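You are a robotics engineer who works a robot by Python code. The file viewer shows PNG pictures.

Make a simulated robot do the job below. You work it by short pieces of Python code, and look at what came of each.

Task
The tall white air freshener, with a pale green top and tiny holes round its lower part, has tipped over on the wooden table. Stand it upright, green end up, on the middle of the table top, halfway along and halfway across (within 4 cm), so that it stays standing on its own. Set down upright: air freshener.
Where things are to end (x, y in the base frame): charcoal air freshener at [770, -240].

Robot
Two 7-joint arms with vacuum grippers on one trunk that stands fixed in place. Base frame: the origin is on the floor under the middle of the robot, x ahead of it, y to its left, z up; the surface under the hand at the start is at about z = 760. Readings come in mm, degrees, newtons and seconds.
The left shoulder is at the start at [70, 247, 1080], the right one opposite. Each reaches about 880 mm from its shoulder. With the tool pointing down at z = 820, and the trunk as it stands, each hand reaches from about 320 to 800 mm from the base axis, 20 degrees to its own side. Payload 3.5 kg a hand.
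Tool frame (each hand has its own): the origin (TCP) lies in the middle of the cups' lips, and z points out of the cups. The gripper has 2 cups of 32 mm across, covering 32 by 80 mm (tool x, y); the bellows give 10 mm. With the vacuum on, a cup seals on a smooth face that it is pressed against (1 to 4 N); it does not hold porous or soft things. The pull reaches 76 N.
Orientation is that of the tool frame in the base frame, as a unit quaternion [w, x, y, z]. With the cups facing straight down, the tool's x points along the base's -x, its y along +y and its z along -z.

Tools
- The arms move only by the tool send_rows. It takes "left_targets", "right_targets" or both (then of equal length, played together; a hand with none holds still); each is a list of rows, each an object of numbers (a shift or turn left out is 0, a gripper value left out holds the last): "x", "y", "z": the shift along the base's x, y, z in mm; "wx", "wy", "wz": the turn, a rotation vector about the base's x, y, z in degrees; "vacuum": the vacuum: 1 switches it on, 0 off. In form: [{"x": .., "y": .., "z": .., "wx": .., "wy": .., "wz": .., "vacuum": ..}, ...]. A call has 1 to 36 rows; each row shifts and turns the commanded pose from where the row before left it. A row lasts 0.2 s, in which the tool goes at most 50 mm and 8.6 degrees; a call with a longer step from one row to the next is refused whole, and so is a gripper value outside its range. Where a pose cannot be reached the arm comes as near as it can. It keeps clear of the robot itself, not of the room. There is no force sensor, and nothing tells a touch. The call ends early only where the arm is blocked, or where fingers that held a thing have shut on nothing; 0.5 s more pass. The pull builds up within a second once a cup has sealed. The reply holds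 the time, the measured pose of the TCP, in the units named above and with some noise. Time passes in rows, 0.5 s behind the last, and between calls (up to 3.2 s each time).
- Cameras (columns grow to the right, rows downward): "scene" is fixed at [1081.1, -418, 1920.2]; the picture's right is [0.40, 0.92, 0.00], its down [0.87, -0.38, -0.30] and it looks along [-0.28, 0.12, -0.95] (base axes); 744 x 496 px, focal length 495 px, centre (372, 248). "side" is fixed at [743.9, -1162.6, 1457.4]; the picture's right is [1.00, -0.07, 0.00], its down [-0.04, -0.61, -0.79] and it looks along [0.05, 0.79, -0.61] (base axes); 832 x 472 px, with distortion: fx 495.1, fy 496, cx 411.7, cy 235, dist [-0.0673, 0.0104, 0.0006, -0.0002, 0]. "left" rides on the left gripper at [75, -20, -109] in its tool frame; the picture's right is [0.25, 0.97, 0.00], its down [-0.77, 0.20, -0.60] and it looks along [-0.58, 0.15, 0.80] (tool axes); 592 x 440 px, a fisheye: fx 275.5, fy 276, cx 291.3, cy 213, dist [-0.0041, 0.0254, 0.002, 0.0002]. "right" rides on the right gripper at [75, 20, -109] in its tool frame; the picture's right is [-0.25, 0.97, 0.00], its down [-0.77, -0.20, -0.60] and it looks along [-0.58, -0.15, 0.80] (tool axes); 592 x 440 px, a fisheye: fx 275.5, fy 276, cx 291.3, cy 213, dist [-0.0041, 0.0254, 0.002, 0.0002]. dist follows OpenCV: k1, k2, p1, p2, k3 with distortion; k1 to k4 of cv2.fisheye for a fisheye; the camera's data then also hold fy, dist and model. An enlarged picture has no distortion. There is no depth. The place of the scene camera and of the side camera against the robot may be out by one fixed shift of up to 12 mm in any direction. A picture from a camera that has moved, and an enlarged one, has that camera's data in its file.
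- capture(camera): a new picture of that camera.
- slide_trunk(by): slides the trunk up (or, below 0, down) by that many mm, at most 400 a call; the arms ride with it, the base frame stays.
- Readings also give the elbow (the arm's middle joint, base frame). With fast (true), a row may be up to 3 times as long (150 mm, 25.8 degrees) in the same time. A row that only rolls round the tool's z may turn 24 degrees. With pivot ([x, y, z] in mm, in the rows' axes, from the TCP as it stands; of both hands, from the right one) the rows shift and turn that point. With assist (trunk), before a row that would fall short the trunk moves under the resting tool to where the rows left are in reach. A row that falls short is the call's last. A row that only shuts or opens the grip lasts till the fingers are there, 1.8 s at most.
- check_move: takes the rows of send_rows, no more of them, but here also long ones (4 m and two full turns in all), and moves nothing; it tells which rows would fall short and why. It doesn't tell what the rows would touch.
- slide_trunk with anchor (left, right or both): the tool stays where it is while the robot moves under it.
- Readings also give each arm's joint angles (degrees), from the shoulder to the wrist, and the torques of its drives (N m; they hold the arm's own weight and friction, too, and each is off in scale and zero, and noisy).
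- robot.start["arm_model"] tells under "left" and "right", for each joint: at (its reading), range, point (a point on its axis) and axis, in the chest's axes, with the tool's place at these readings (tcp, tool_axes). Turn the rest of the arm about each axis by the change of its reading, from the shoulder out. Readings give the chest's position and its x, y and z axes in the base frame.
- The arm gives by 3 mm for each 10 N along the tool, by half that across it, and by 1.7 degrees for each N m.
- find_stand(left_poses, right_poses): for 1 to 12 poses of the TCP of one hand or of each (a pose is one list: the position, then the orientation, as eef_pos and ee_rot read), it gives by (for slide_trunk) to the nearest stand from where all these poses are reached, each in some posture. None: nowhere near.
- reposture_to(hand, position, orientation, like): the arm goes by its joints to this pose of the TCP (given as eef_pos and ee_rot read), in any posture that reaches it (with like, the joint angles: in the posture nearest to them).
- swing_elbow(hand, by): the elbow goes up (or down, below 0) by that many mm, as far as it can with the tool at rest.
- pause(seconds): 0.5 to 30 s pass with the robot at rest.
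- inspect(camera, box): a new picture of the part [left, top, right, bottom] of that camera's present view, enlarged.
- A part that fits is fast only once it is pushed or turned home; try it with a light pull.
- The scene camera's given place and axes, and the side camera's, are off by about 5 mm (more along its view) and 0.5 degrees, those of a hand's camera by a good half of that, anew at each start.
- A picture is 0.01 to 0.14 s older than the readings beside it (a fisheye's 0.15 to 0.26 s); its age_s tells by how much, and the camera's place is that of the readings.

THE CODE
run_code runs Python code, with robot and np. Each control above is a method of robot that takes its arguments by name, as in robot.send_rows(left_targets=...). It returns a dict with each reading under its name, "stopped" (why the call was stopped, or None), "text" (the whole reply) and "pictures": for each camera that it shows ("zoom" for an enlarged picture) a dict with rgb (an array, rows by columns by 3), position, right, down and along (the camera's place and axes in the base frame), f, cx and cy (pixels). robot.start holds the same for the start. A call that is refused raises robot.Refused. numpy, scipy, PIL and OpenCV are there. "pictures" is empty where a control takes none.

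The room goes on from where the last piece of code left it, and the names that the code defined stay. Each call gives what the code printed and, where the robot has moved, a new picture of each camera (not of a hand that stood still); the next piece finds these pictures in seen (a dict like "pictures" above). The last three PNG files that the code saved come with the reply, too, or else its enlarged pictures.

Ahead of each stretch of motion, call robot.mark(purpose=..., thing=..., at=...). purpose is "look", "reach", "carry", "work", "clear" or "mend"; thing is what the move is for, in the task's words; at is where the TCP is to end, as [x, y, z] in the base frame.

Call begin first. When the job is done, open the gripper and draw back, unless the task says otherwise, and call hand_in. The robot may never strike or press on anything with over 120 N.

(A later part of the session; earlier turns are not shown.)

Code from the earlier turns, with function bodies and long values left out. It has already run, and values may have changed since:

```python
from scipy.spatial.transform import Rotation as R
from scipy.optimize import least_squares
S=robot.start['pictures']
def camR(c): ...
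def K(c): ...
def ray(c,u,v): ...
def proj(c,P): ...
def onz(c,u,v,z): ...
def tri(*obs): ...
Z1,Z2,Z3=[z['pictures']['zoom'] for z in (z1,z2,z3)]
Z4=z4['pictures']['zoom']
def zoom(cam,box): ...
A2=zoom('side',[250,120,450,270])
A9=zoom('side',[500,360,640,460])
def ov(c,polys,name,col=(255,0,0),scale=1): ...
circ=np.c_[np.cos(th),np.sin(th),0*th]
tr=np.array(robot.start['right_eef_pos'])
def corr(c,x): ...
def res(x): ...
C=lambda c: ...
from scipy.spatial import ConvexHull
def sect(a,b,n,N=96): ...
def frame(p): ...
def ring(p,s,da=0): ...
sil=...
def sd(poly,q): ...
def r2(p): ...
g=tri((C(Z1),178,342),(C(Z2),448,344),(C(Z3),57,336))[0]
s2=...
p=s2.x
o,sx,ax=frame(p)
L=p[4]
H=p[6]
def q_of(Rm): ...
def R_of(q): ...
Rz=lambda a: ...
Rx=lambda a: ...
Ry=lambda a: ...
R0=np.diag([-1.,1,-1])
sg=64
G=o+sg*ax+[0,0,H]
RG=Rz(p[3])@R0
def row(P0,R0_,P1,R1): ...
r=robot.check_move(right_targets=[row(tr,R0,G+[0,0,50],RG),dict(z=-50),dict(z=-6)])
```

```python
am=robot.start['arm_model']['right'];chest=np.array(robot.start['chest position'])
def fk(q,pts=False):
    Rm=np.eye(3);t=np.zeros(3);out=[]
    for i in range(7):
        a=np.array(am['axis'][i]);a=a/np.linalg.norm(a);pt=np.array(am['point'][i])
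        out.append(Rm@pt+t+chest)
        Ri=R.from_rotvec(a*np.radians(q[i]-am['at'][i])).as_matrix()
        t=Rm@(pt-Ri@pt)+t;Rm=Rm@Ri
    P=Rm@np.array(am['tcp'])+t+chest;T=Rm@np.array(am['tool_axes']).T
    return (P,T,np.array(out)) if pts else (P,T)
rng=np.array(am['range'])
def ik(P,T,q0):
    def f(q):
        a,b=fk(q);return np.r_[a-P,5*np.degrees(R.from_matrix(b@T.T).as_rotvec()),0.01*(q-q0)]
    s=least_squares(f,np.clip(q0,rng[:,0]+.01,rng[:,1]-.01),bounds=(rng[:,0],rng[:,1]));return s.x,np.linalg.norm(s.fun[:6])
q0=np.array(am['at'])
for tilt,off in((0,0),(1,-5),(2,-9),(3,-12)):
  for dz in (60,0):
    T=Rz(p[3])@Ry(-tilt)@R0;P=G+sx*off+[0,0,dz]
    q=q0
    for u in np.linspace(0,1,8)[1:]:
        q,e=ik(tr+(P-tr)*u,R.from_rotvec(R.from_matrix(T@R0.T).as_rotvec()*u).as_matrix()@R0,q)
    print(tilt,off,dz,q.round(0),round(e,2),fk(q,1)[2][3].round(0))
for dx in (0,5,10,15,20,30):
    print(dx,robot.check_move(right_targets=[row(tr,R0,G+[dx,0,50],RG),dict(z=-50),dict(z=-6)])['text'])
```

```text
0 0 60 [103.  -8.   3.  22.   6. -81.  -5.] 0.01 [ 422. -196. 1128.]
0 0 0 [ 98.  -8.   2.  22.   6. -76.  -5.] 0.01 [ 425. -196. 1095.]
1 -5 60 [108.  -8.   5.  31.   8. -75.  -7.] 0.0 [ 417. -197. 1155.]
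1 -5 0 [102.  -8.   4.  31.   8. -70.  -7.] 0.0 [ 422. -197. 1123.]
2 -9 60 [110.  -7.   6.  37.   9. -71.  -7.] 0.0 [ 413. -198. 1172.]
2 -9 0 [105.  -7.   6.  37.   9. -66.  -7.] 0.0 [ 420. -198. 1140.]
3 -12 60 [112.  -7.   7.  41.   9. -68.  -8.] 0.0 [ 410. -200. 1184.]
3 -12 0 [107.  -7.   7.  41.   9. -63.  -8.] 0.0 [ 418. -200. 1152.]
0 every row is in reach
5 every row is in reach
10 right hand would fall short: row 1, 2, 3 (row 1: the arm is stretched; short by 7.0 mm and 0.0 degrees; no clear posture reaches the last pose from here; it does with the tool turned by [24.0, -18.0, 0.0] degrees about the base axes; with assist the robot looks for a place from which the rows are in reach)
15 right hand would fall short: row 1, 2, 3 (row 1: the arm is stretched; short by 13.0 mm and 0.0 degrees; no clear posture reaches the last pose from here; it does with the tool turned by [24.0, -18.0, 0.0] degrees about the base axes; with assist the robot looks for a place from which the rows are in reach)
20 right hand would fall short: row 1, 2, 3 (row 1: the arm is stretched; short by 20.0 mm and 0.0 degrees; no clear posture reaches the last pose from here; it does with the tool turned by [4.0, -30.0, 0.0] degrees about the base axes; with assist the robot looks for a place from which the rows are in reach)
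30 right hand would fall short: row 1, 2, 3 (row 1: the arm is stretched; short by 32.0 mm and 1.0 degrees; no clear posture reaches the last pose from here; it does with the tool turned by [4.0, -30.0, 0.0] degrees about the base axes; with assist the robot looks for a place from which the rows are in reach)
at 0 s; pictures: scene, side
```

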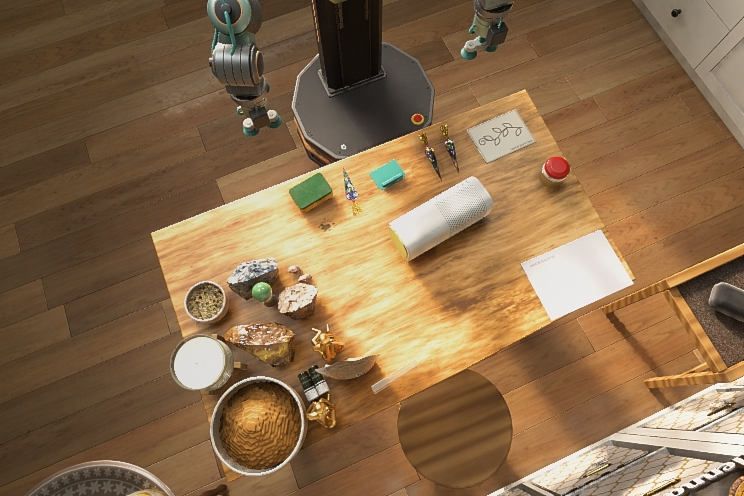

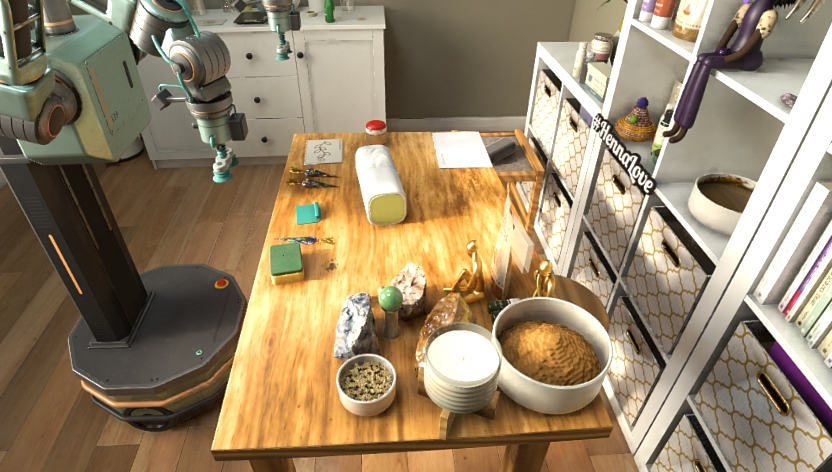

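```python
TILT=1.5
RG=Rz(p[3])@Ry(-TILT)@R0;PG=o+sg*ax+[0,0,H]-5*sx
Ro0=Rz(p[3])   # object frame: y along axis from green end, origin green-end centre
def tool_from_obj(oo,Ro): return oo+Ro@Ro0.T@(PG-o),Ro@Ro0.T@RG
body=np.vstack([ring(p,-3),ring(p,L/2),ring(p,L)]);bodyT=(body-PG)@RG
def rows_of(path): return [row(*path[i],*path[i+1]) for i in range(len(path)-1)]
def ss(u,a=0,b=1): t=np.clip((u-a)/(b-a),0,1);return t*t*(3-2*t)
def slerp(A,B,u): return R.from_rotvec(R.from_matrix(B@A.T).as_rotvec()*u).as_matrix()@A
TGT=np.array([772,-240,760.2+L])
def carry(phi,N=24,ya=(0.08,0.8),pa=(0.15,1),clear=25):
    Rf=Rz(90+phi)@Rx(-90);PF,TF=tool_from_obj(TGT,Rf)
    path=[]
    for u in np.linspace(0,1,N+1):
        Ro=Rz(p[3]+(90+phi-p[3])*ss(u,*ya))@Rx(-90*ss(u,*pa))
        P=PG+(PF-PG)*ss(u,.08,.9)
        P[2]=PG[2]+(995-PG[2])*ss(u,0,.5)+(PF[2]+clear-995)*ss(u,.65,1)
        path.append((P,Ro@Ro0.T@RG))
    return path
app=[row(tr,R0,PG+[0,0,40],RG),dict(z=-40)]
q=q0
for u in np.linspace(0,1,8)[1:]: q,e=ik(tr+(PG-tr)*u,slerp(R0,RG,u),q)
qg=q
for phi in (10,0,-15,-30,-50):
    path=carry(phi);rows=rows_of(path);q=qg;Q=[]
    for P,T in path:
        q,e=ik(P,T,q);Q.append(np.r_[q,e])
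    Q=np.array(Q)
    print(phi,'maxturn',round(max(np.linalg.norm([r['wx'],r['wy'],r['wz']]) for r in rows),1),'clear',[int((bodyT@T.T+P)[:,2].min()-760) for P,T in path[::2]])
    print(Q[::4].round(0))
    print(robot.check_move(right_targets=app+rows+[dict(z=-27),dict(zip('xyz',map(float,-100*path[-1][1][:,2])))])['text'])
```

```text
10 maxturn 10.1 clear [0, 10, 36, 60, 74, 75, 62, 46, 39, 35, 30, 26, 25]
[[ 103.   -8.    5.   33.    8.  -69.   -7.    0.]
 [ 107.   -7.    4.   34.    7.  -71.   -9.    0.]
 [ 118.  -11.   -5.   46.   -2.  -66.  -25.    0.]
 [ 133.  -20.  -17.   76.  -10.  -29.  -49.    0.]
 [ 135.  -18.  -22.   98.  -21.   22.  -76.    0.]
 [ 125.  -11.  -25.  101.  -38.   55.  -97.    0.]
 [ 118.  -11.  -27.   99.  -43.   69. -101.    0.]]
right hand would fall short: row 28 (row 28: joint 5, 7 at its end (1 is at the shoulder); short by 19.0 mm and 0.0 degrees; another posture of the arm reaches the last pose; with assist the robot looks for a place from which the rows are in reach)
0 maxturn 9.4 clear [0, 10, 36, 60, 74, 75, 62, 46, 39, 35, 30, 26, 25]
[[103.  -8.   5.  33.   8. -69.  -7.   0.]
 [107.  -7.   5.  34.   7. -71.  -9.   0.]
 [118. -11.  -5.  46.  -0. -67. -23.   0.]
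 [133. -21. -16.  75.  -7. -32. -43.   0.]
 [136. -22. -18.  98.  -9.  18. -64.   0.]
 [128. -18. -17. 104.  -4.  55. -68.   0.]
 [123. -12.  -9. 103.  10.  68. -67.   0.]]
every row is in reach
-15 maxturn 8.5 clear [0, 10, 36, 60, 74, 75, 62, 46, 39, 35, 30, 26, 25]
[[103.  -8.   5.  33.   8. -69.  -7.   0.]
 [107.  -7.   5.  34.   7. -71.  -9.   0.]
 [117. -12.  -4.  44.   2. -68. -20.   0.]
 [131. -23. -15.  71.  -2. -39. -36.   0.]
 [137. -23.  -7.  95.  13.   8. -53.   0.]
 [128. -23.  -5. 101.  32.  41. -43.   0.]
 [118. -23.  -4.  97.  52.  49. -30.   0.]]
right hand would fall short: row 28 (row 28: the arm would meet the robot's body; short by 19.0 mm and 0.0 degrees; another posture of the arm reaches the last pose; with assist the robot looks for a place from which the rows are in reach)
-30 maxturn 7.8 clear [0, 10, 36, 60, 74, 75, 62, 46, 39, 35, 30, 26, 25]
[[103.  -8.   5.  33.   8. -69.  -7.   0.]
 [107.  -7.   5.  34.   7. -71.  -8.   0.]
 [116. -12.  -4.  42.   4. -70. -17.   0.]
 [128. -23. -13.  65.   7. -46. -32.   0.]
 [133. -23.   1.  86.  31.  -5. -47.   0.]
 [124. -23.   4.  91.  52.  24. -39.   0.]
 [115. -23.   5.  86.  66.  32. -32.   0.]]
right hand would fall short: row 28 (row 28: the arm would meet the robot's body; short by 38.0 mm and 0.0 degrees; another posture of the arm reaches the last pose; with assist the robot looks for a place from which the rows are in reach)
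-50 maxturn 7.1 clear [0, 10, 36, 60, 74, 75, 62, 46, 39, 35, 30, 26, 25]
[[103.  -8.   5.  33.   8. -69.  -7.   0.]
 [107.  -7.   5.  34.   8. -71.  -8.   0.]
 [114. -12.  -4.  38.   6. -73. -13.   0.]
 [122. -23. -11.  53.  20. -58. -31.   0.]
 [122. -23.   7.  64.  56. -21. -52.   0.]
 [112. -23.  12.  64.  74.   6. -49.   0.]
 [104. -23.  12.  57.  82.  16. -48.   0.]]
right hand would fall short: row 21, 22, 23, 24, 25, 26, 27, 28 (row 21: the arm would meet the robot's body; short by 9.0 mm and 7.0 degrees; the last pose is in reach with the trunk moved by 100.0 mm; with assist the robot looks for a place from which the rows are in reach)
at 0 s; pictures: scene, side
```

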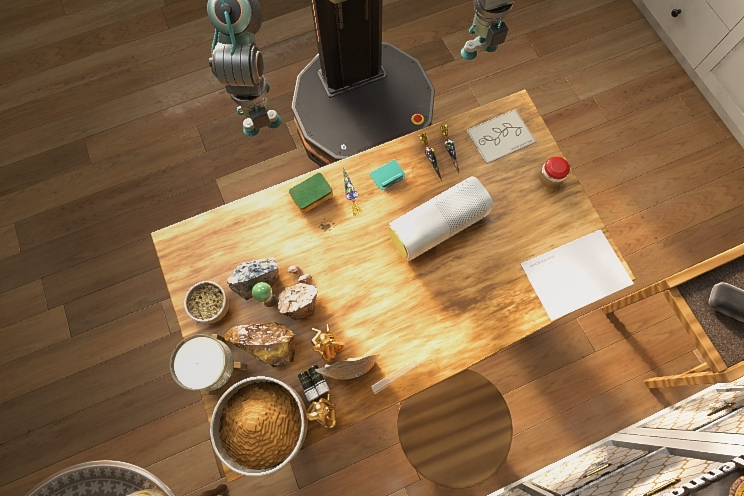

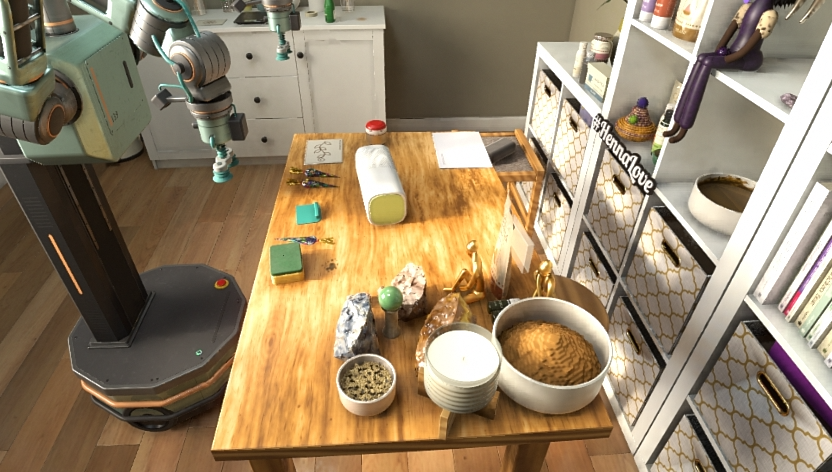

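```python
N=14;path=[]
PA=PG+[0,0,22]
for u in np.linspace(0,1,N+1):
    P=tr+(PA-tr)*ss(u,0,.9);P[2]=tr[2]+(PA[2]-tr[2])*ss(u,.1,1)
    path.append((P,slerp(R0,RG,ss(u,0,.9))))
rows=rows_of(path)
print(max(np.linalg.norm([r['x'],r['y'],r['z']]) for r in rows))
cp=carry(0,N=18,ya=(.08,.7),pa=(.2,1))
chk=robot.check_move(right_targets=rows+[dict(z=-27),dict(z=5)]+rows_of(cp)+[dict(z=-27),dict(x=-100)])['text'];print(chk)
if chk=='every row is in reach':
    robot.mark(purpose='reach',thing='air freshener',at=[float(v) for v in PG])
    r=robot.send_rows(right_targets=rows);print(r['text']);cmd=path[-1]
    print(cmd[0],q_of(cmd[1]))
    D1=zoom('side',[320,110,460,230]);D1['name']='side'
    D2=zoom('right',[180,110,460,300]);D2['name']='right'
    Pm=np.array(r['right_eef_pos']);Tm=R_of(r['right_ee_rot'])
    for i,c in enumerate((D1,D2)):
        ov(C(c),[ring(p,0,2),ring(p,111),ring(p,L,2)]+[Pm+(np.array([0,s*24,0])+16*circ)@Tm.T for s in(-1,1)],f'b{i}.png',scale=1.5)
```

```text
46.97128363214027
every row is in reach
time_s: 3.2
left_eef_pos: [526.4, 54.6, 1079.6]
left_ee_rot: [0.0, 0.0, 1.0, 0.0]
left_joint angles: [150.8, -2.4, 37.1, 88.6, 34.4, -61.9, 3.1]
left_joint torques: [15.42, 5.91, 2.34, -7.75, 0.08, -0.14, -0.04]
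left_elbow: [265.0, 212.4, 1376.8]
right_eef_pos: [749.5, -152.7, 876.4]
right_ee_rot: [0.011, -0.065, 0.998, 0.001]
right_joint angles: [104.1, -7.8, 4.9, 31.1, 9.1, -71.3, -7.4]
right_joint torques: [31.41, -0.4, -0.83, -6.48, -0.21, 0.32, 0.02]
right_elbow: [421.0, -194.4, 1139.0]
right joints allow a turn about the tool's z of: [200.0, -200.0]
trunk travel left (down, up): [-575.0, 265.0]
chest position: [0.5, -0.3, 1078.4]
chest axes: [[1.0, 0.0, -0.0003], [0.0, 1.0, 0.0], [0.0003, 0.0, 1.0]]
[ 748.20346475 -155.24514217  876.37754546] [0.013060387196476774, -0.0667614811718439, 0.997683099545903, 0.0008739556621851531]
at 3 s; pictures: scene, right, side, b0.png, b1.png
```

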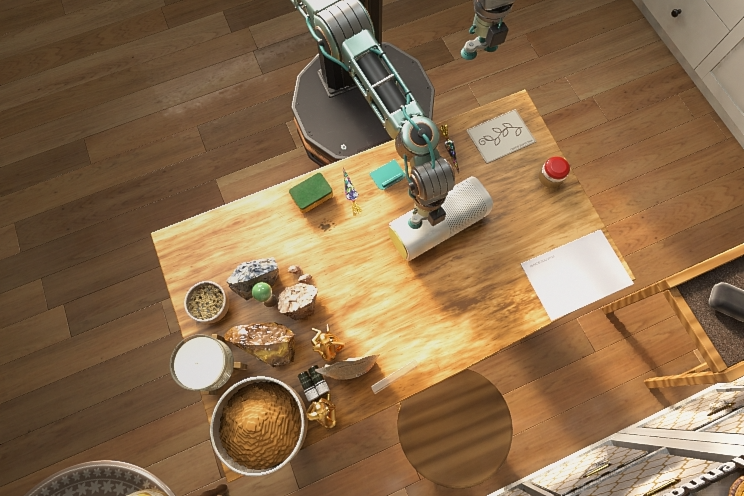

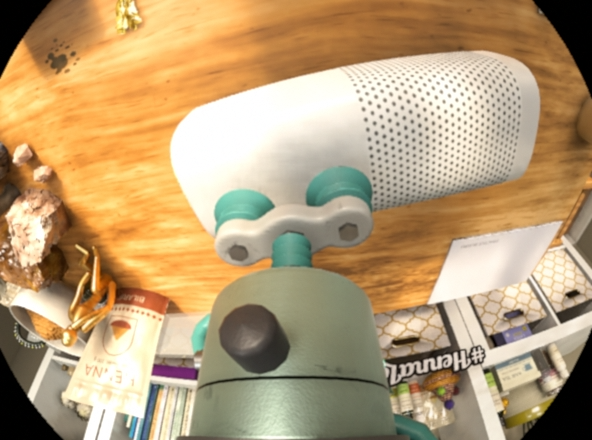

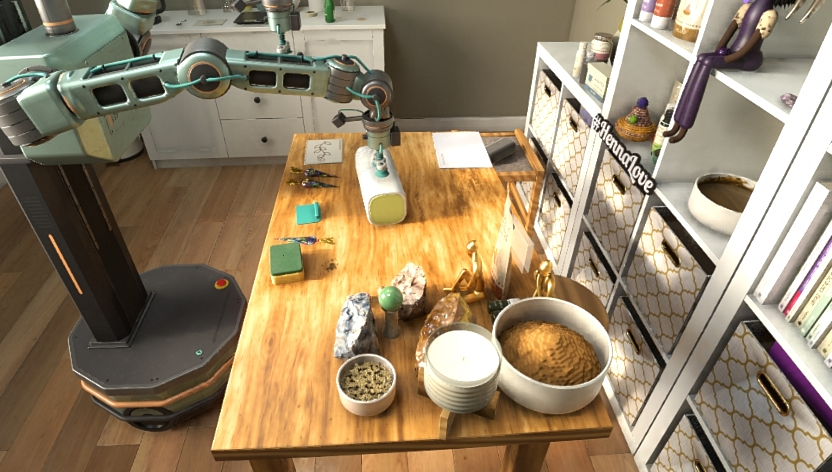

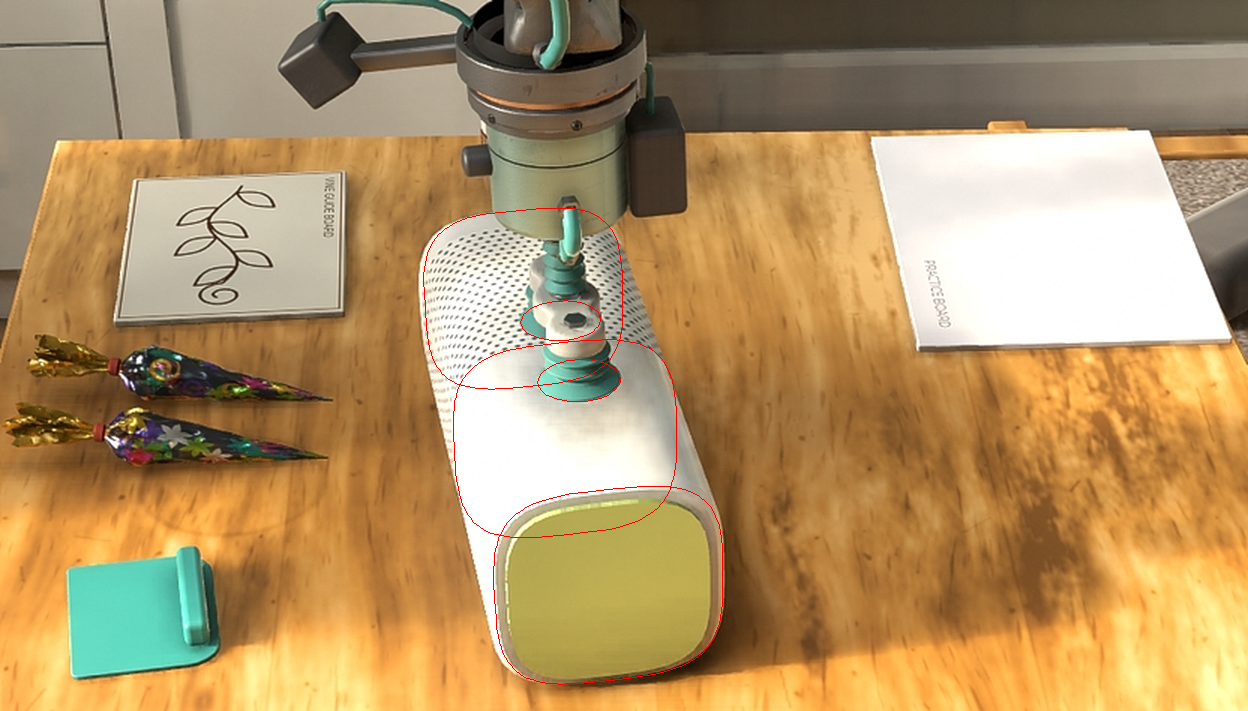

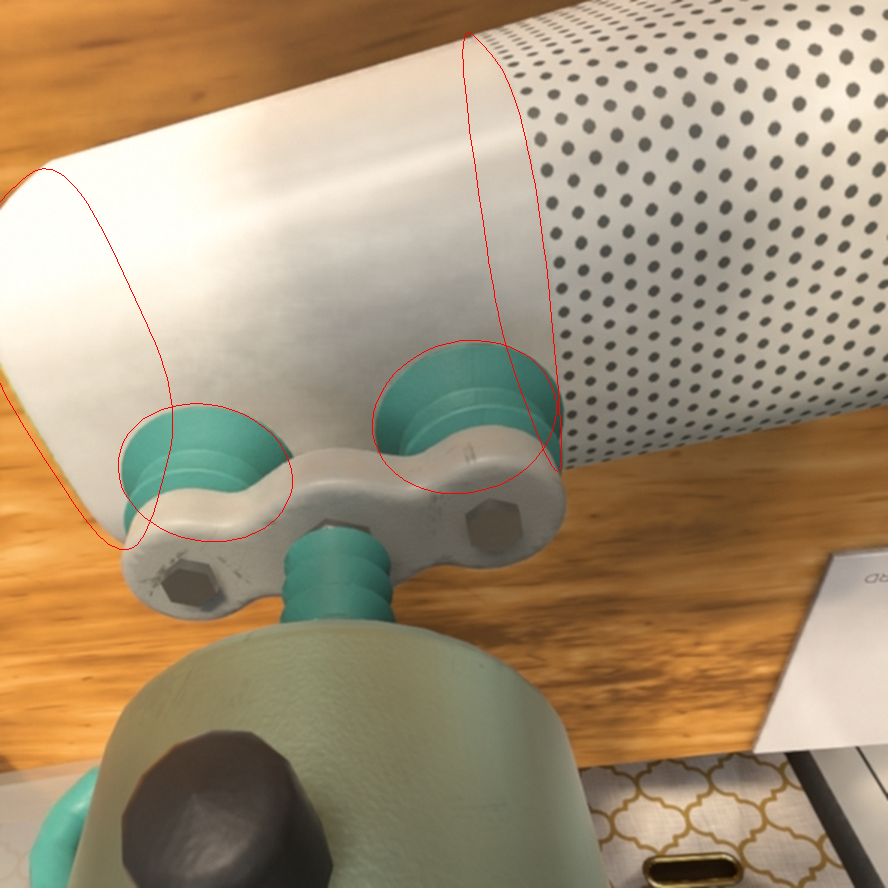

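```python
robot.mark(purpose='reach',thing='air freshener',at=[float(PG[0]),float(PG[1]-1.5),float(PG[2]-4)])
rows=[dict(z=-8,y=-1),dict(z=-8,y=-.5),dict(z=-6),dict(z=-4,vacuum=1),dict(vacuum=1),dict(vacuum=1)]
r=robot.send_rows(right_targets=rows);print(r['text']);cmd=(cmd[0]+[0,-1.5,-26],cmd[1]);print(cmd[0])
D1=zoom('side',[320,130,460,230]);D1['name']='side'
D2=zoom('right',[150,60,480,300]);D2['name']='right'
Pm=np.array(r['right_eef_pos']);Tm=R_of(r['right_ee_rot'])
for i,c in enumerate((D1,D2)):
    ov(C(c),[ring(p,0,2),ring(p,111),ring(p,L,2)],f'b{i}.png',scale=1.5)
```

```text
time_s: 4.5
left_eef_pos: [525.6, 54.7, 1080.0]
left_ee_rot: [0.0, 0.0, 1.0, 0.0]
left_joint angles: [150.8, -2.3, 37.1, 88.6, 34.4, -61.9, 3.1]
left_joint torques: [15.44, 6.11, 2.28, -7.67, 0.1, -0.08, -0.04]
left_elbow: [265.0, 212.4, 1376.8]
right_eef_pos: [747.8, -157.0, 851.8]
right_ee_rot: [0.012, -0.065, 0.998, 0.002]
right_joint angles: [102.5, -7.5, 5.0, 32.2, 8.9, -68.6, -7.5]
right_joint torques: [-29.13, -1.94, -0.89, 13.32, -0.32, 0.52, 0.0]
right_elbow: [424.1, -198.7, 1125.9]
right joints allow a turn about the tool's z of: [200.0, -200.0]
trunk travel left (down, up): [-575.0, 265.0]
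chest position: [-1.0, 1.5, 1079.0]
chest axes: [[1.0, 0.0, 0.0004], [0.0, 1.0, -0.0002], [-0.0004, 0.0002, 1.0]]
[ 748.20346475 -156.74514217  850.37754546]
at 5 s; pictures: scene, right, side, b0.png, b1.png
```

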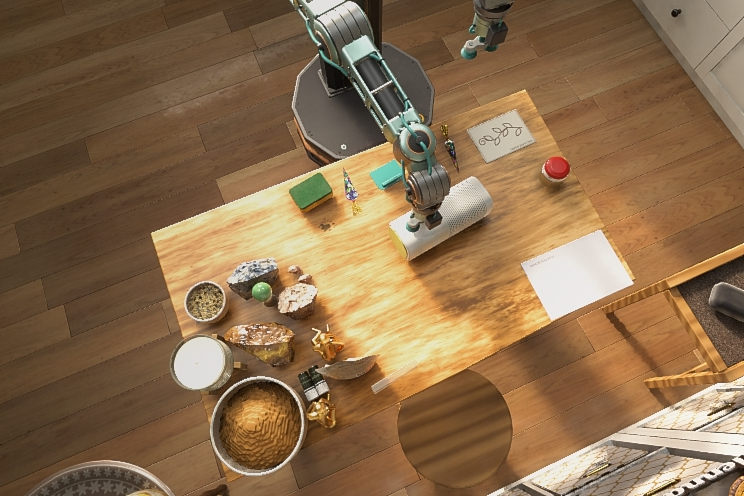

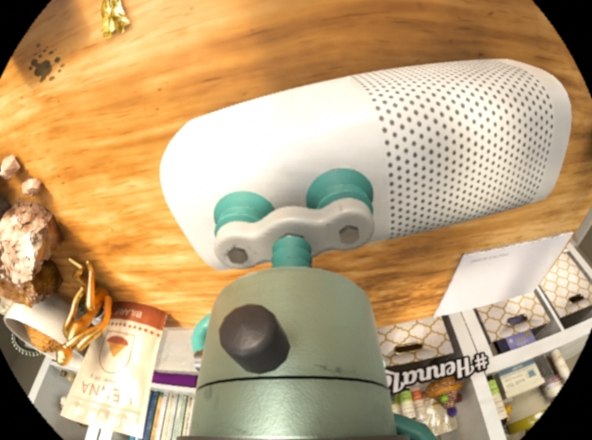

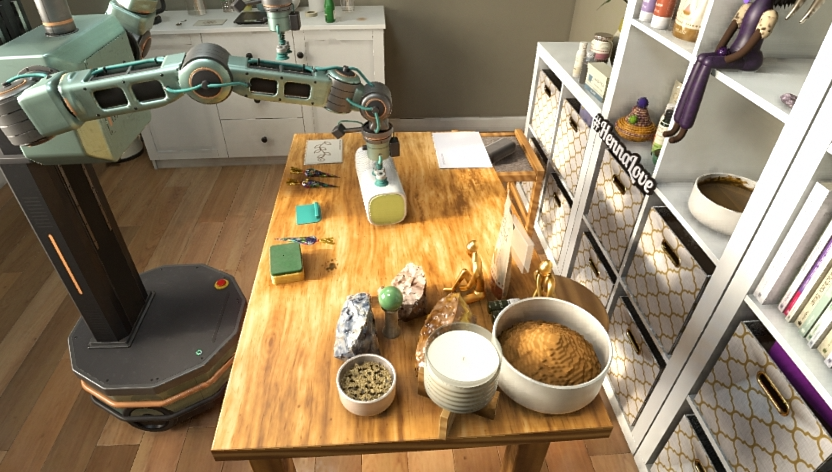

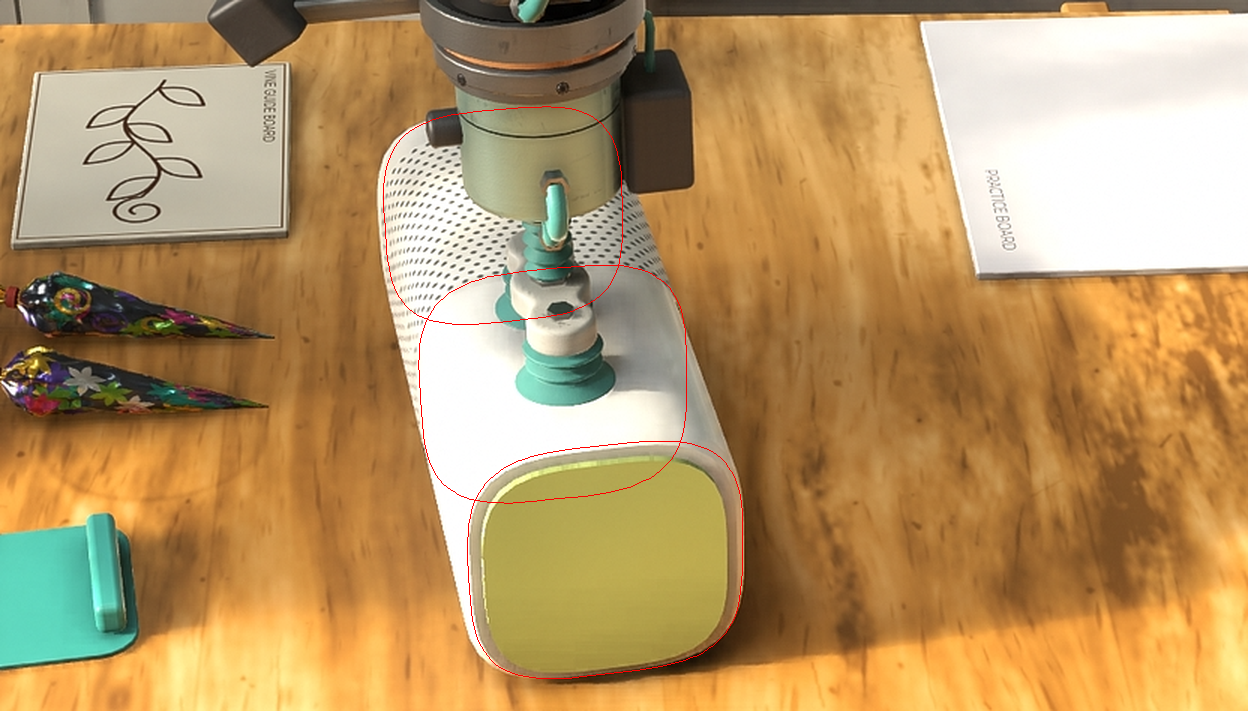

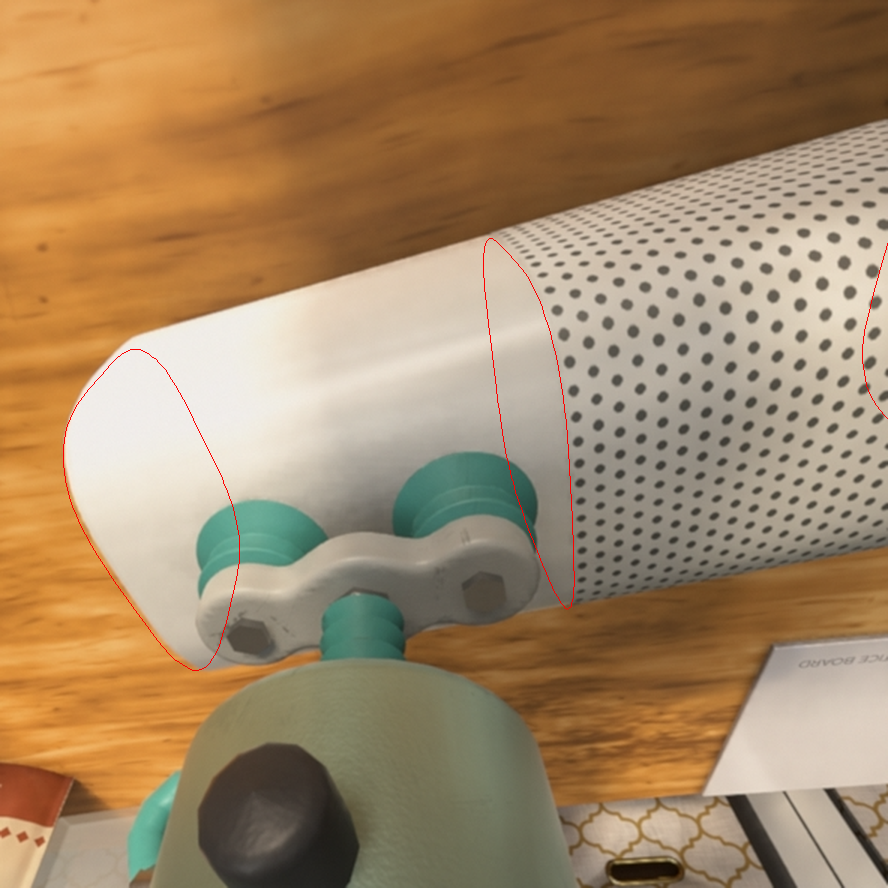

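```python
r=robot.capture(camera='right');print(r['text'])
sg2=62.3
PG=o+sg2*ax+[0,0,H]-5.4*sx
bodyT=(body-PG)@RG
def carry2(phi=0,N=30,ya=(.12,.75),pa=(.22,1),clear=22):
    Rf=Rz(90+phi)@Rx(-90);PF,TF=tool_from_obj(TGT,Rf)
    path=[];P0=cmd[0]
    for u in np.linspace(0,1,N+1):
        Ro=Rz(p[3]+(90+phi-p[3])*ss(u,*ya))@Rx(-90*ss(u,*pa))
        P=P0+(PF-P0)*ss(u,.08,.8)
        P[2]=P0[2]+(1000-P0[2])*ss(u,0,.5)+(PF[2]+clear-1000)*ss(u,.68,1)
        path.append((P,Ro@Ro0.T@RG))
    return path
cp=carry2();rows=rows_of(cp)
print('maxturn',round(max(np.linalg.norm([r['wx'],r['wy'],r['wz']]) for r in rows),1),'clear',[int((bodyT@T.T+P)[:,2].min()-760) for P,T in cp])
allb=np.vstack([bodyT@T.T+P for P,T in cp]);print(allb.min(0),allb.max(0))
print(cp[-1][0])
print(robot.check_move(right_targets=rows+[dict(z=-25),dict(x=-100)])['text'])
```

```text
taken
maxturn 8.2 clear [-3, -1, 3, 11, 22, 34, 48, 63, 75, 85, 91, 95, 96, 93, 87, 78, 68, 60, 53, 48, 44, 43, 40, 37, 35, 31, 29, 26, 24, 22, 22]
[ 585.69673953 -290.82519708  756.1745636 ] [ 844.19997236   21.05791031 1056.21123451]
[ 724.89850907 -245.4         954.53131055]
every row is in reach
at 5 s; pictures: scene, side
```

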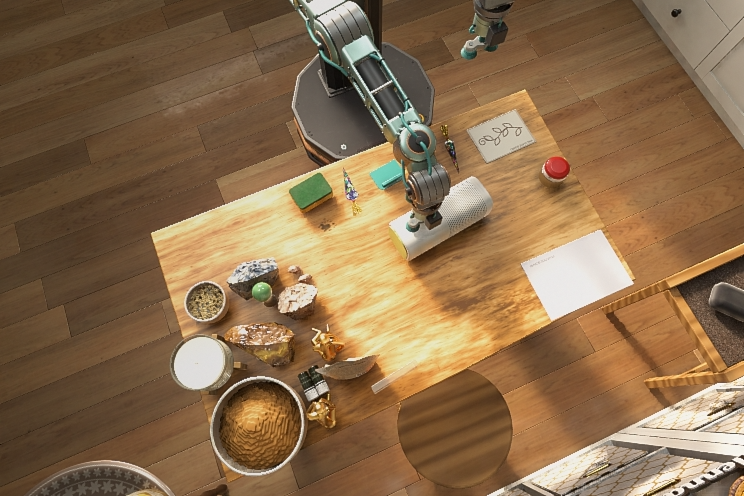

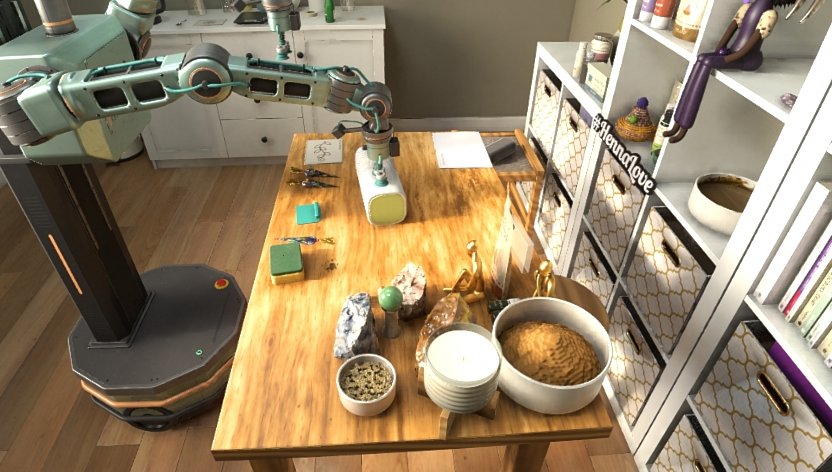

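```python
robot.mark(purpose='carry',thing='air freshener',at=[724.9,-245.4,932.5])
r=robot.send_rows(right_targets=rows[:4]);print(r['text']);cmd=cp[4];print(cmd[0],q_of(cmd[1]))
ringsT=[(x-PG)@RG for x in (ring(p,0,2),ring(p,111),ring(p,L,2))]
def show(r,views):
    Pm=np.array(r['right_eef_pos']);Tm=R_of(r['right_ee_rot']);out=[]
    for i,(n,b) in enumerate(views):
        c=zoom(n,b);c['name']=n;out.append(c)
        ov(C(c),[x@Tm.T+Pm for x in ringsT],f'b{i}.png',scale=1.5)
    return out
D=show(r,[('side',[320,125,460,230]),('scene',[370,160,520,280])])
```

```text
time_s: 5.8
left_eef_pos: [526.6, 54.6, 1079.6]
left_ee_rot: [0.0, 0.0, 1.0, 0.0]
left_joint angles: [150.8, -2.4, 37.1, 88.6, 34.4, -61.9, 3.1]
left_joint torques: [15.64, 6.05, 2.38, -7.69, 0.11, -0.11, -0.03]
left_elbow: [265.0, 212.4, 1376.8]
right_eef_pos: [748.3, -156.5, 876.9]
right_ee_rot: [0.012, -0.065, 0.998, -0.004]
right_joint angles: [104.9, -7.7, 4.7, 32.8, 9.0, -70.5, -7.4]
right_joint torques: [-22.95, -1.27, -0.82, 11.12, -0.42, 0.57, 0.04]
right_elbow: [415.7, -195.8, 1138.4]
right joints allow a turn about the tool's z of: [200.0, -200.0]
trunk travel left (down, up): [-575.0, 265.0]
chest position: [-0.2, 0.6, 1080.5]
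chest axes: [[1.0, 0.0, -0.0005], [0.0, 1.0, -0.0001], [0.0005, 0.0001, 1.0]]
[ 747.83878831 -158.13241526  876.6224323 ] [0.013059549301006352, -0.06771121297090332, 0.9976190927031158, 0.0008863883324731114]
at 6 s; pictures: scene, right, side, b0.png, b1.png
```

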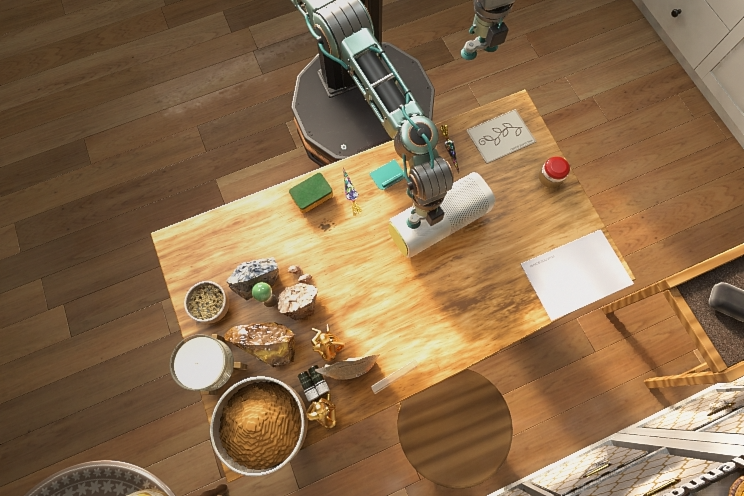

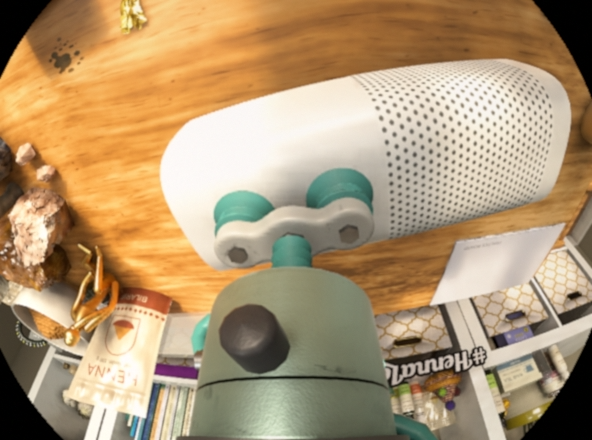

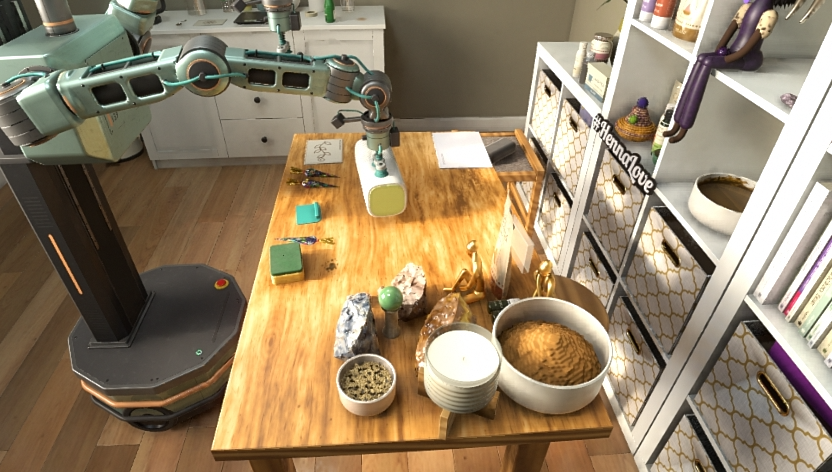

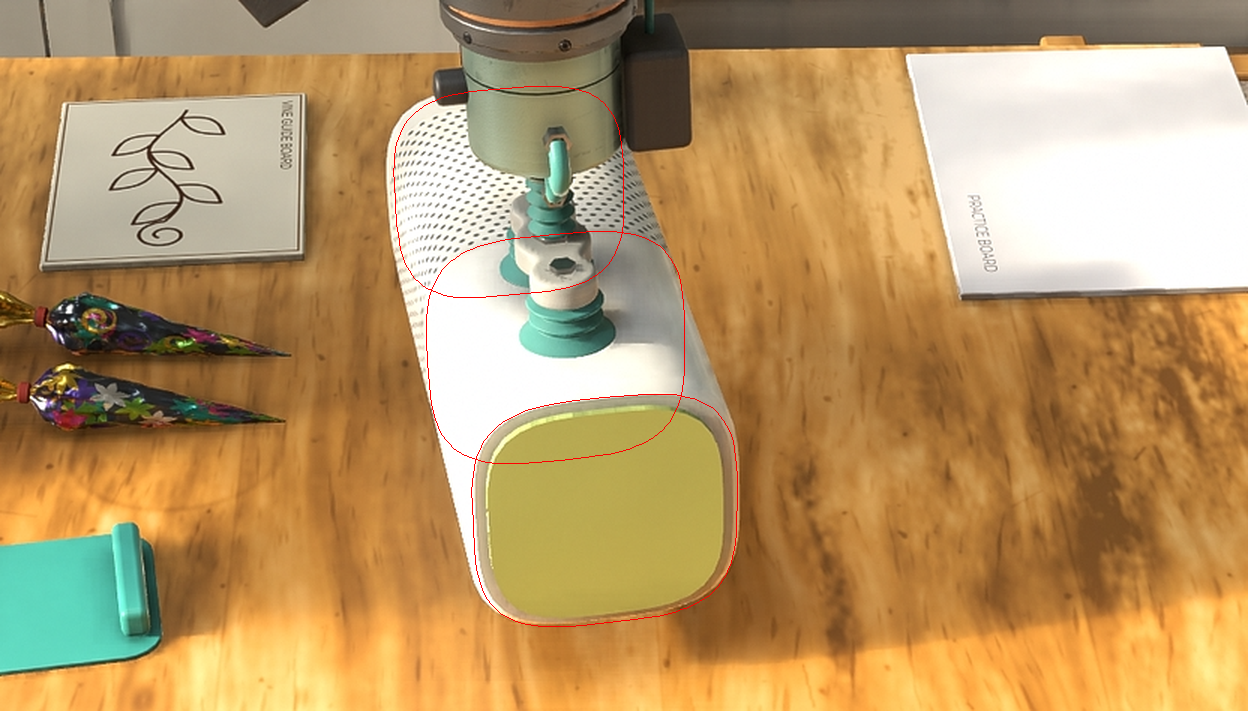

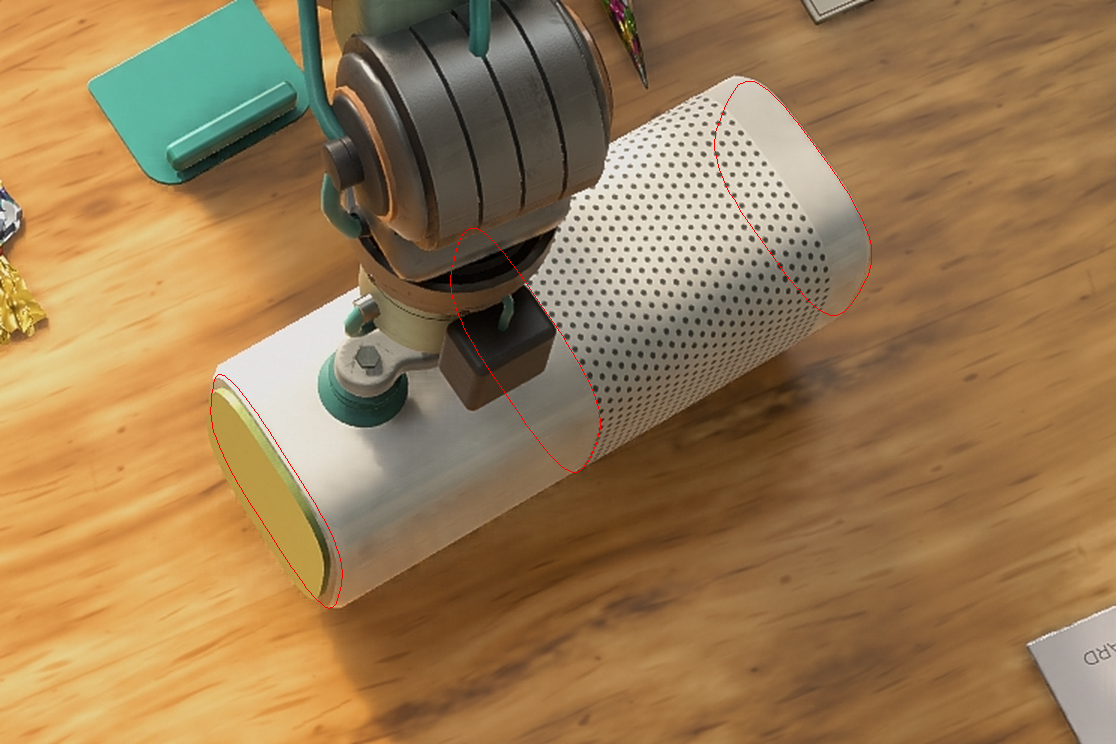

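```python
robot.mark(purpose='carry',thing='air freshener',at=[724.9,-245.4,932.5])
r=robot.send_rows(right_targets=rows[4:]);print(r['text'],r['stopped']);cmd=cp[-1];print(cmd[0],q_of(cmd[1]))
D=show(r,[('side',[310,115,480,240]),('scene',[330,180,480,300]),('left',[20,130,200,290])])
Pm=np.array(r['right_eef_pos']);Tm=R_of(r['right_ee_rot']);print(np.degrees(R.from_matrix(Tm@cmd[1].T).as_rotvec()))
```

```text
time_s: 11.9
left_eef_pos: [527.3, 54.9, 1079.5]
left_ee_rot: [0.0, 0.0, 1.0, 0.0]
left_joint angles: [150.9, -2.4, 37.1, 88.5, 34.4, -62.0, 3.1]
left_joint torques: [15.57, 5.58, 2.31, -7.79, 0.11, -0.09, -0.04]
left_elbow: [265.0, 212.4, 1376.8]
right_eef_pos: [725.5, -245.5, 954.7]
right_ee_rot: [-0.507, 0.508, -0.494, 0.491]
right_joint angles: [124.1, -6.0, -5.8, 102.7, -0.2, 68.2, -82.0]
right_joint torques: [39.69, -2.93, -0.89, -24.23, -0.3, 1.81, -0.01]
right_elbow: [385.3, -213.4, 1253.6]
right joints allow a turn about the tool's z of: [360.0, -50.0]
trunk travel left (down, up): [-575.0, 265.0]
chest position: [1.0, 1.0, 1078.4]
chest axes: [[1.0, 0.0, -0.0006], [0.0, 1.0, 0.0003], [0.0006, -0.0003, 1.0]] None
[ 724.89850907 -245.4         954.53131055] [-0.5065019615726756, 0.5065019615726757, -0.4934123660013314, 0.4934123660013312]
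[0.11156916 0.23063725 0.21874412]
at 12 s; pictures: scene, right, side, b0.png, b1.png, b2.png
```

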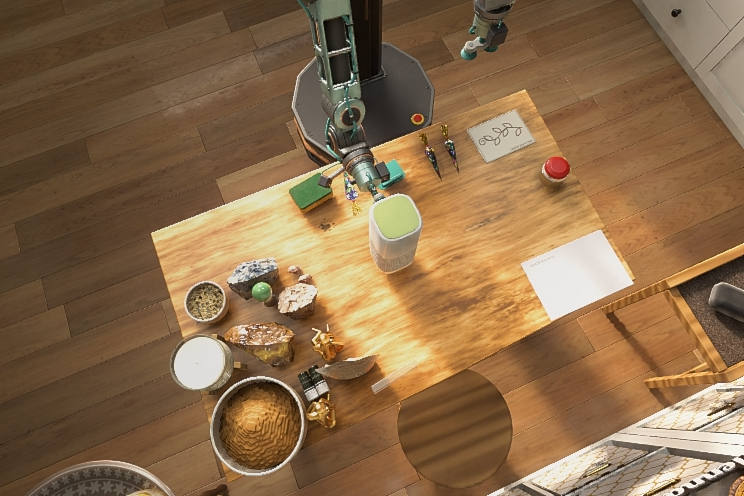

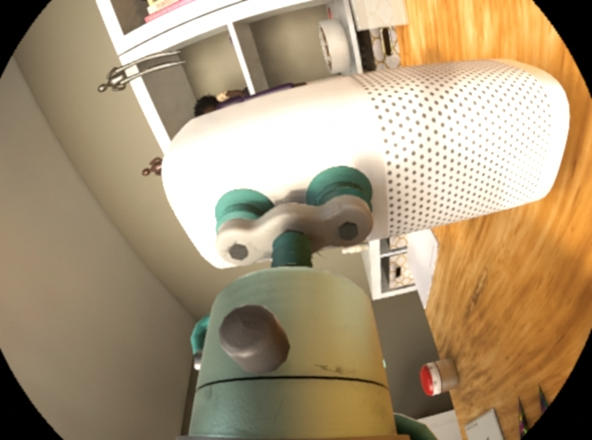

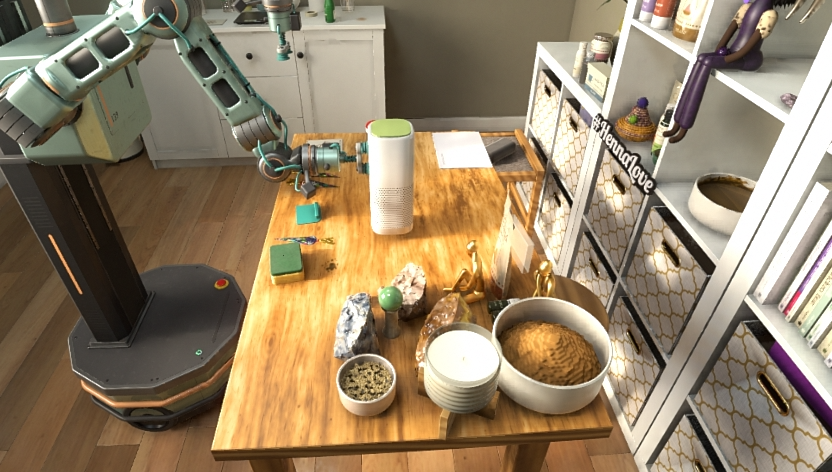

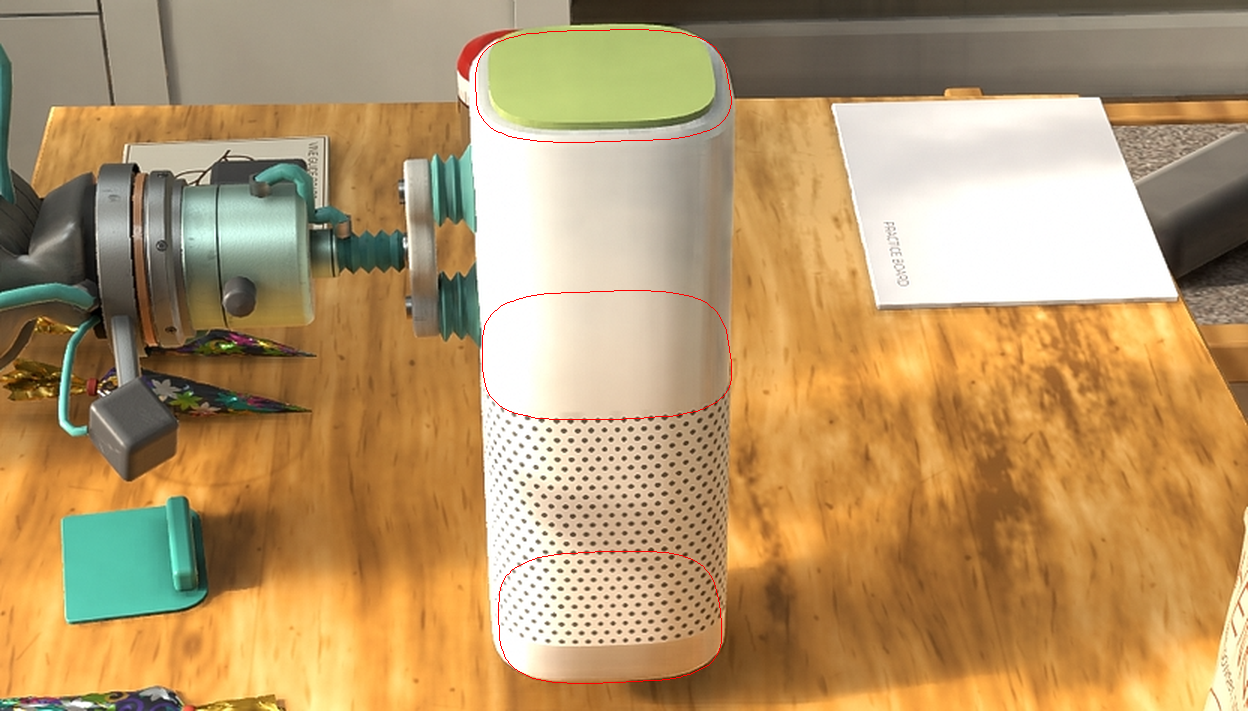

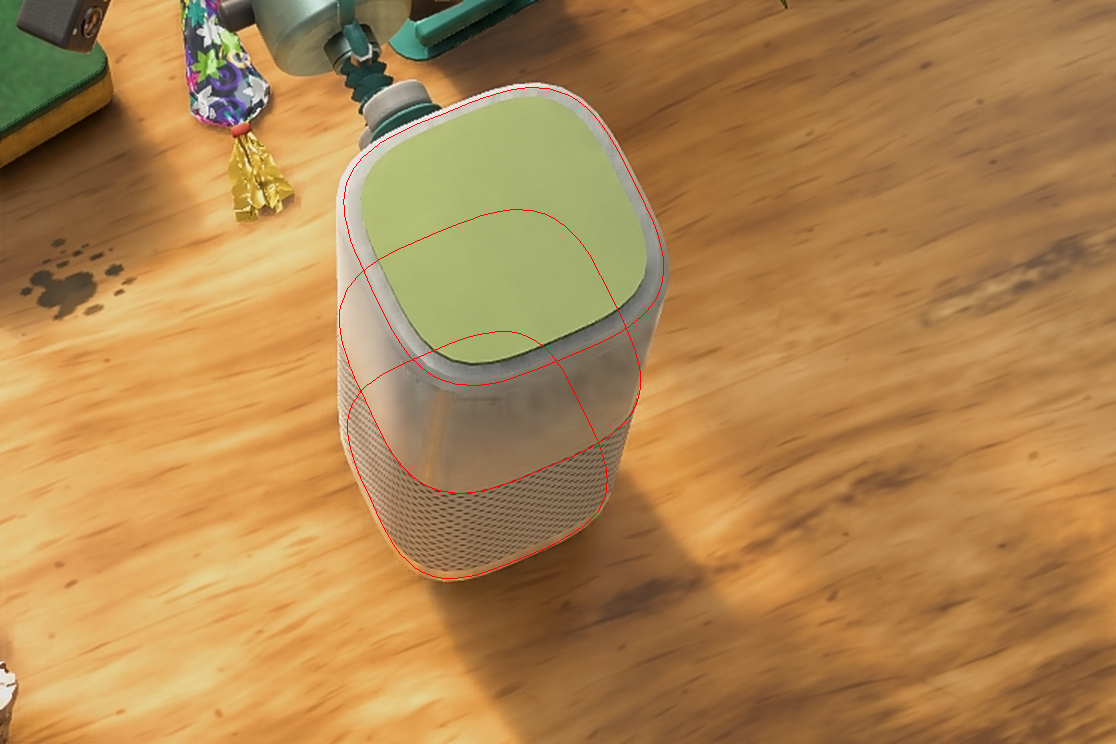

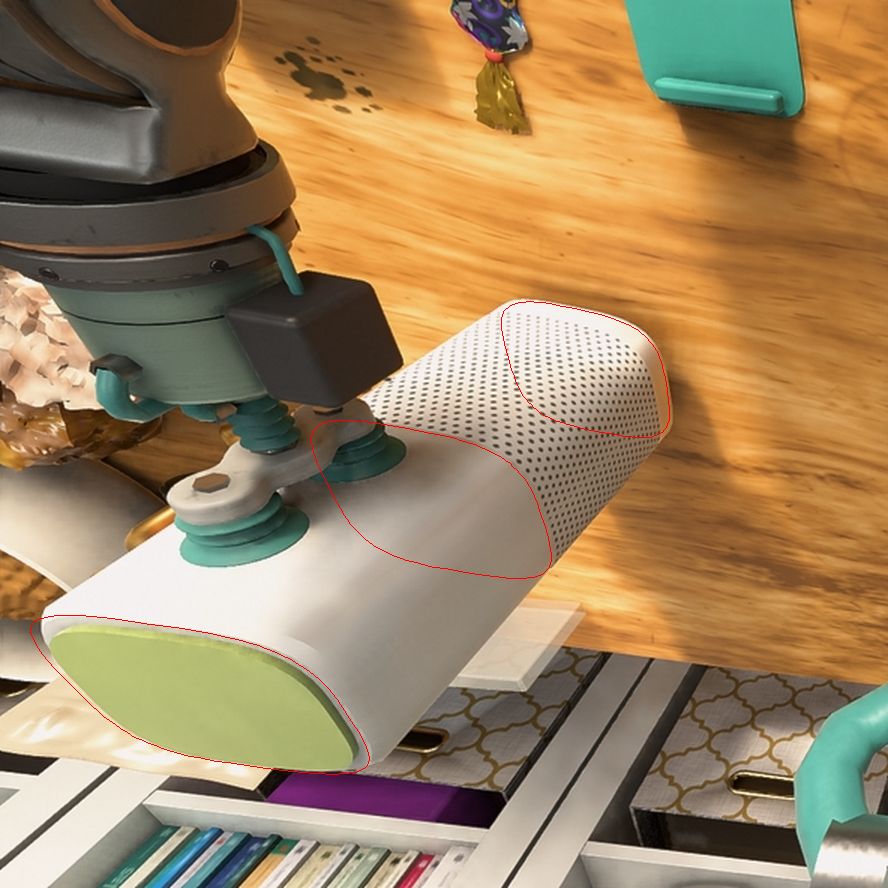

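```python
robot.mark(purpose='carry',thing='air freshener',at=[724.9,-245.4,931.3])
r=robot.send_rows(right_targets=[dict(z=z) for z in(-5,-7,-5,-3,-2,-1.2)]);print(r['text'],r['stopped']);cmd=(cmd[0]+[0,0,-23.2],cmd[1]);print(cmd[0])
D=show(r,[('side',[310,120,480,245]),('side',[355,205,435,250])])
Pm=np.array(r['right_eef_pos']);Tm=R_of(r['right_ee_rot']);print(np.degrees(R.from_matrix(Tm@cmd[1].T).as_rotvec()),(ringsT[2]@Tm.T+Pm)[:,2].min())
```

```text
time_s: 13.4
left_eef_pos: [526.8, 55.0, 1079.7]
left_ee_rot: [0.0, 0.0, 1.0, 0.0]
left_joint angles: [150.9, -2.4, 37.1, 88.5, 34.4, -62.0, 3.1]
left_joint torques: [15.47, 5.97, 2.31, -7.59, 0.1, -0.05, -0.04]
left_elbow: [265.0, 212.4, 1376.8]
right_eef_pos: [724.7, -244.5, 932.7]
right_ee_rot: [0.508, -0.507, 0.493, -0.492]
right_joint angles: [120.8, -5.5, -5.3, 101.3, 0.7, 70.3, -81.8]
right_joint torques: [40.34, -2.32, -1.09, -24.08, -0.28, 1.59, -0.08]
right_elbow: [387.2, -213.2, 1232.3]
right joints allow a turn about the tool's z of: [360.0, -70.0]
trunk travel left (down, up): [-575.0, 265.0]
chest position: [0.6, 1.0, 1078.4]
chest axes: [[1.0, 0.0, -0.0002], [0.0, 1.0, 0.0002], [0.0002, -0.0002, 1.0]] None
[ 724.89850907 -245.4         931.33131055]
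[0.11456888 0.00149979 0.21874441] 760.2883057085651
at 13 s; pictures: scene, right, side, b0.png, b1.png
```

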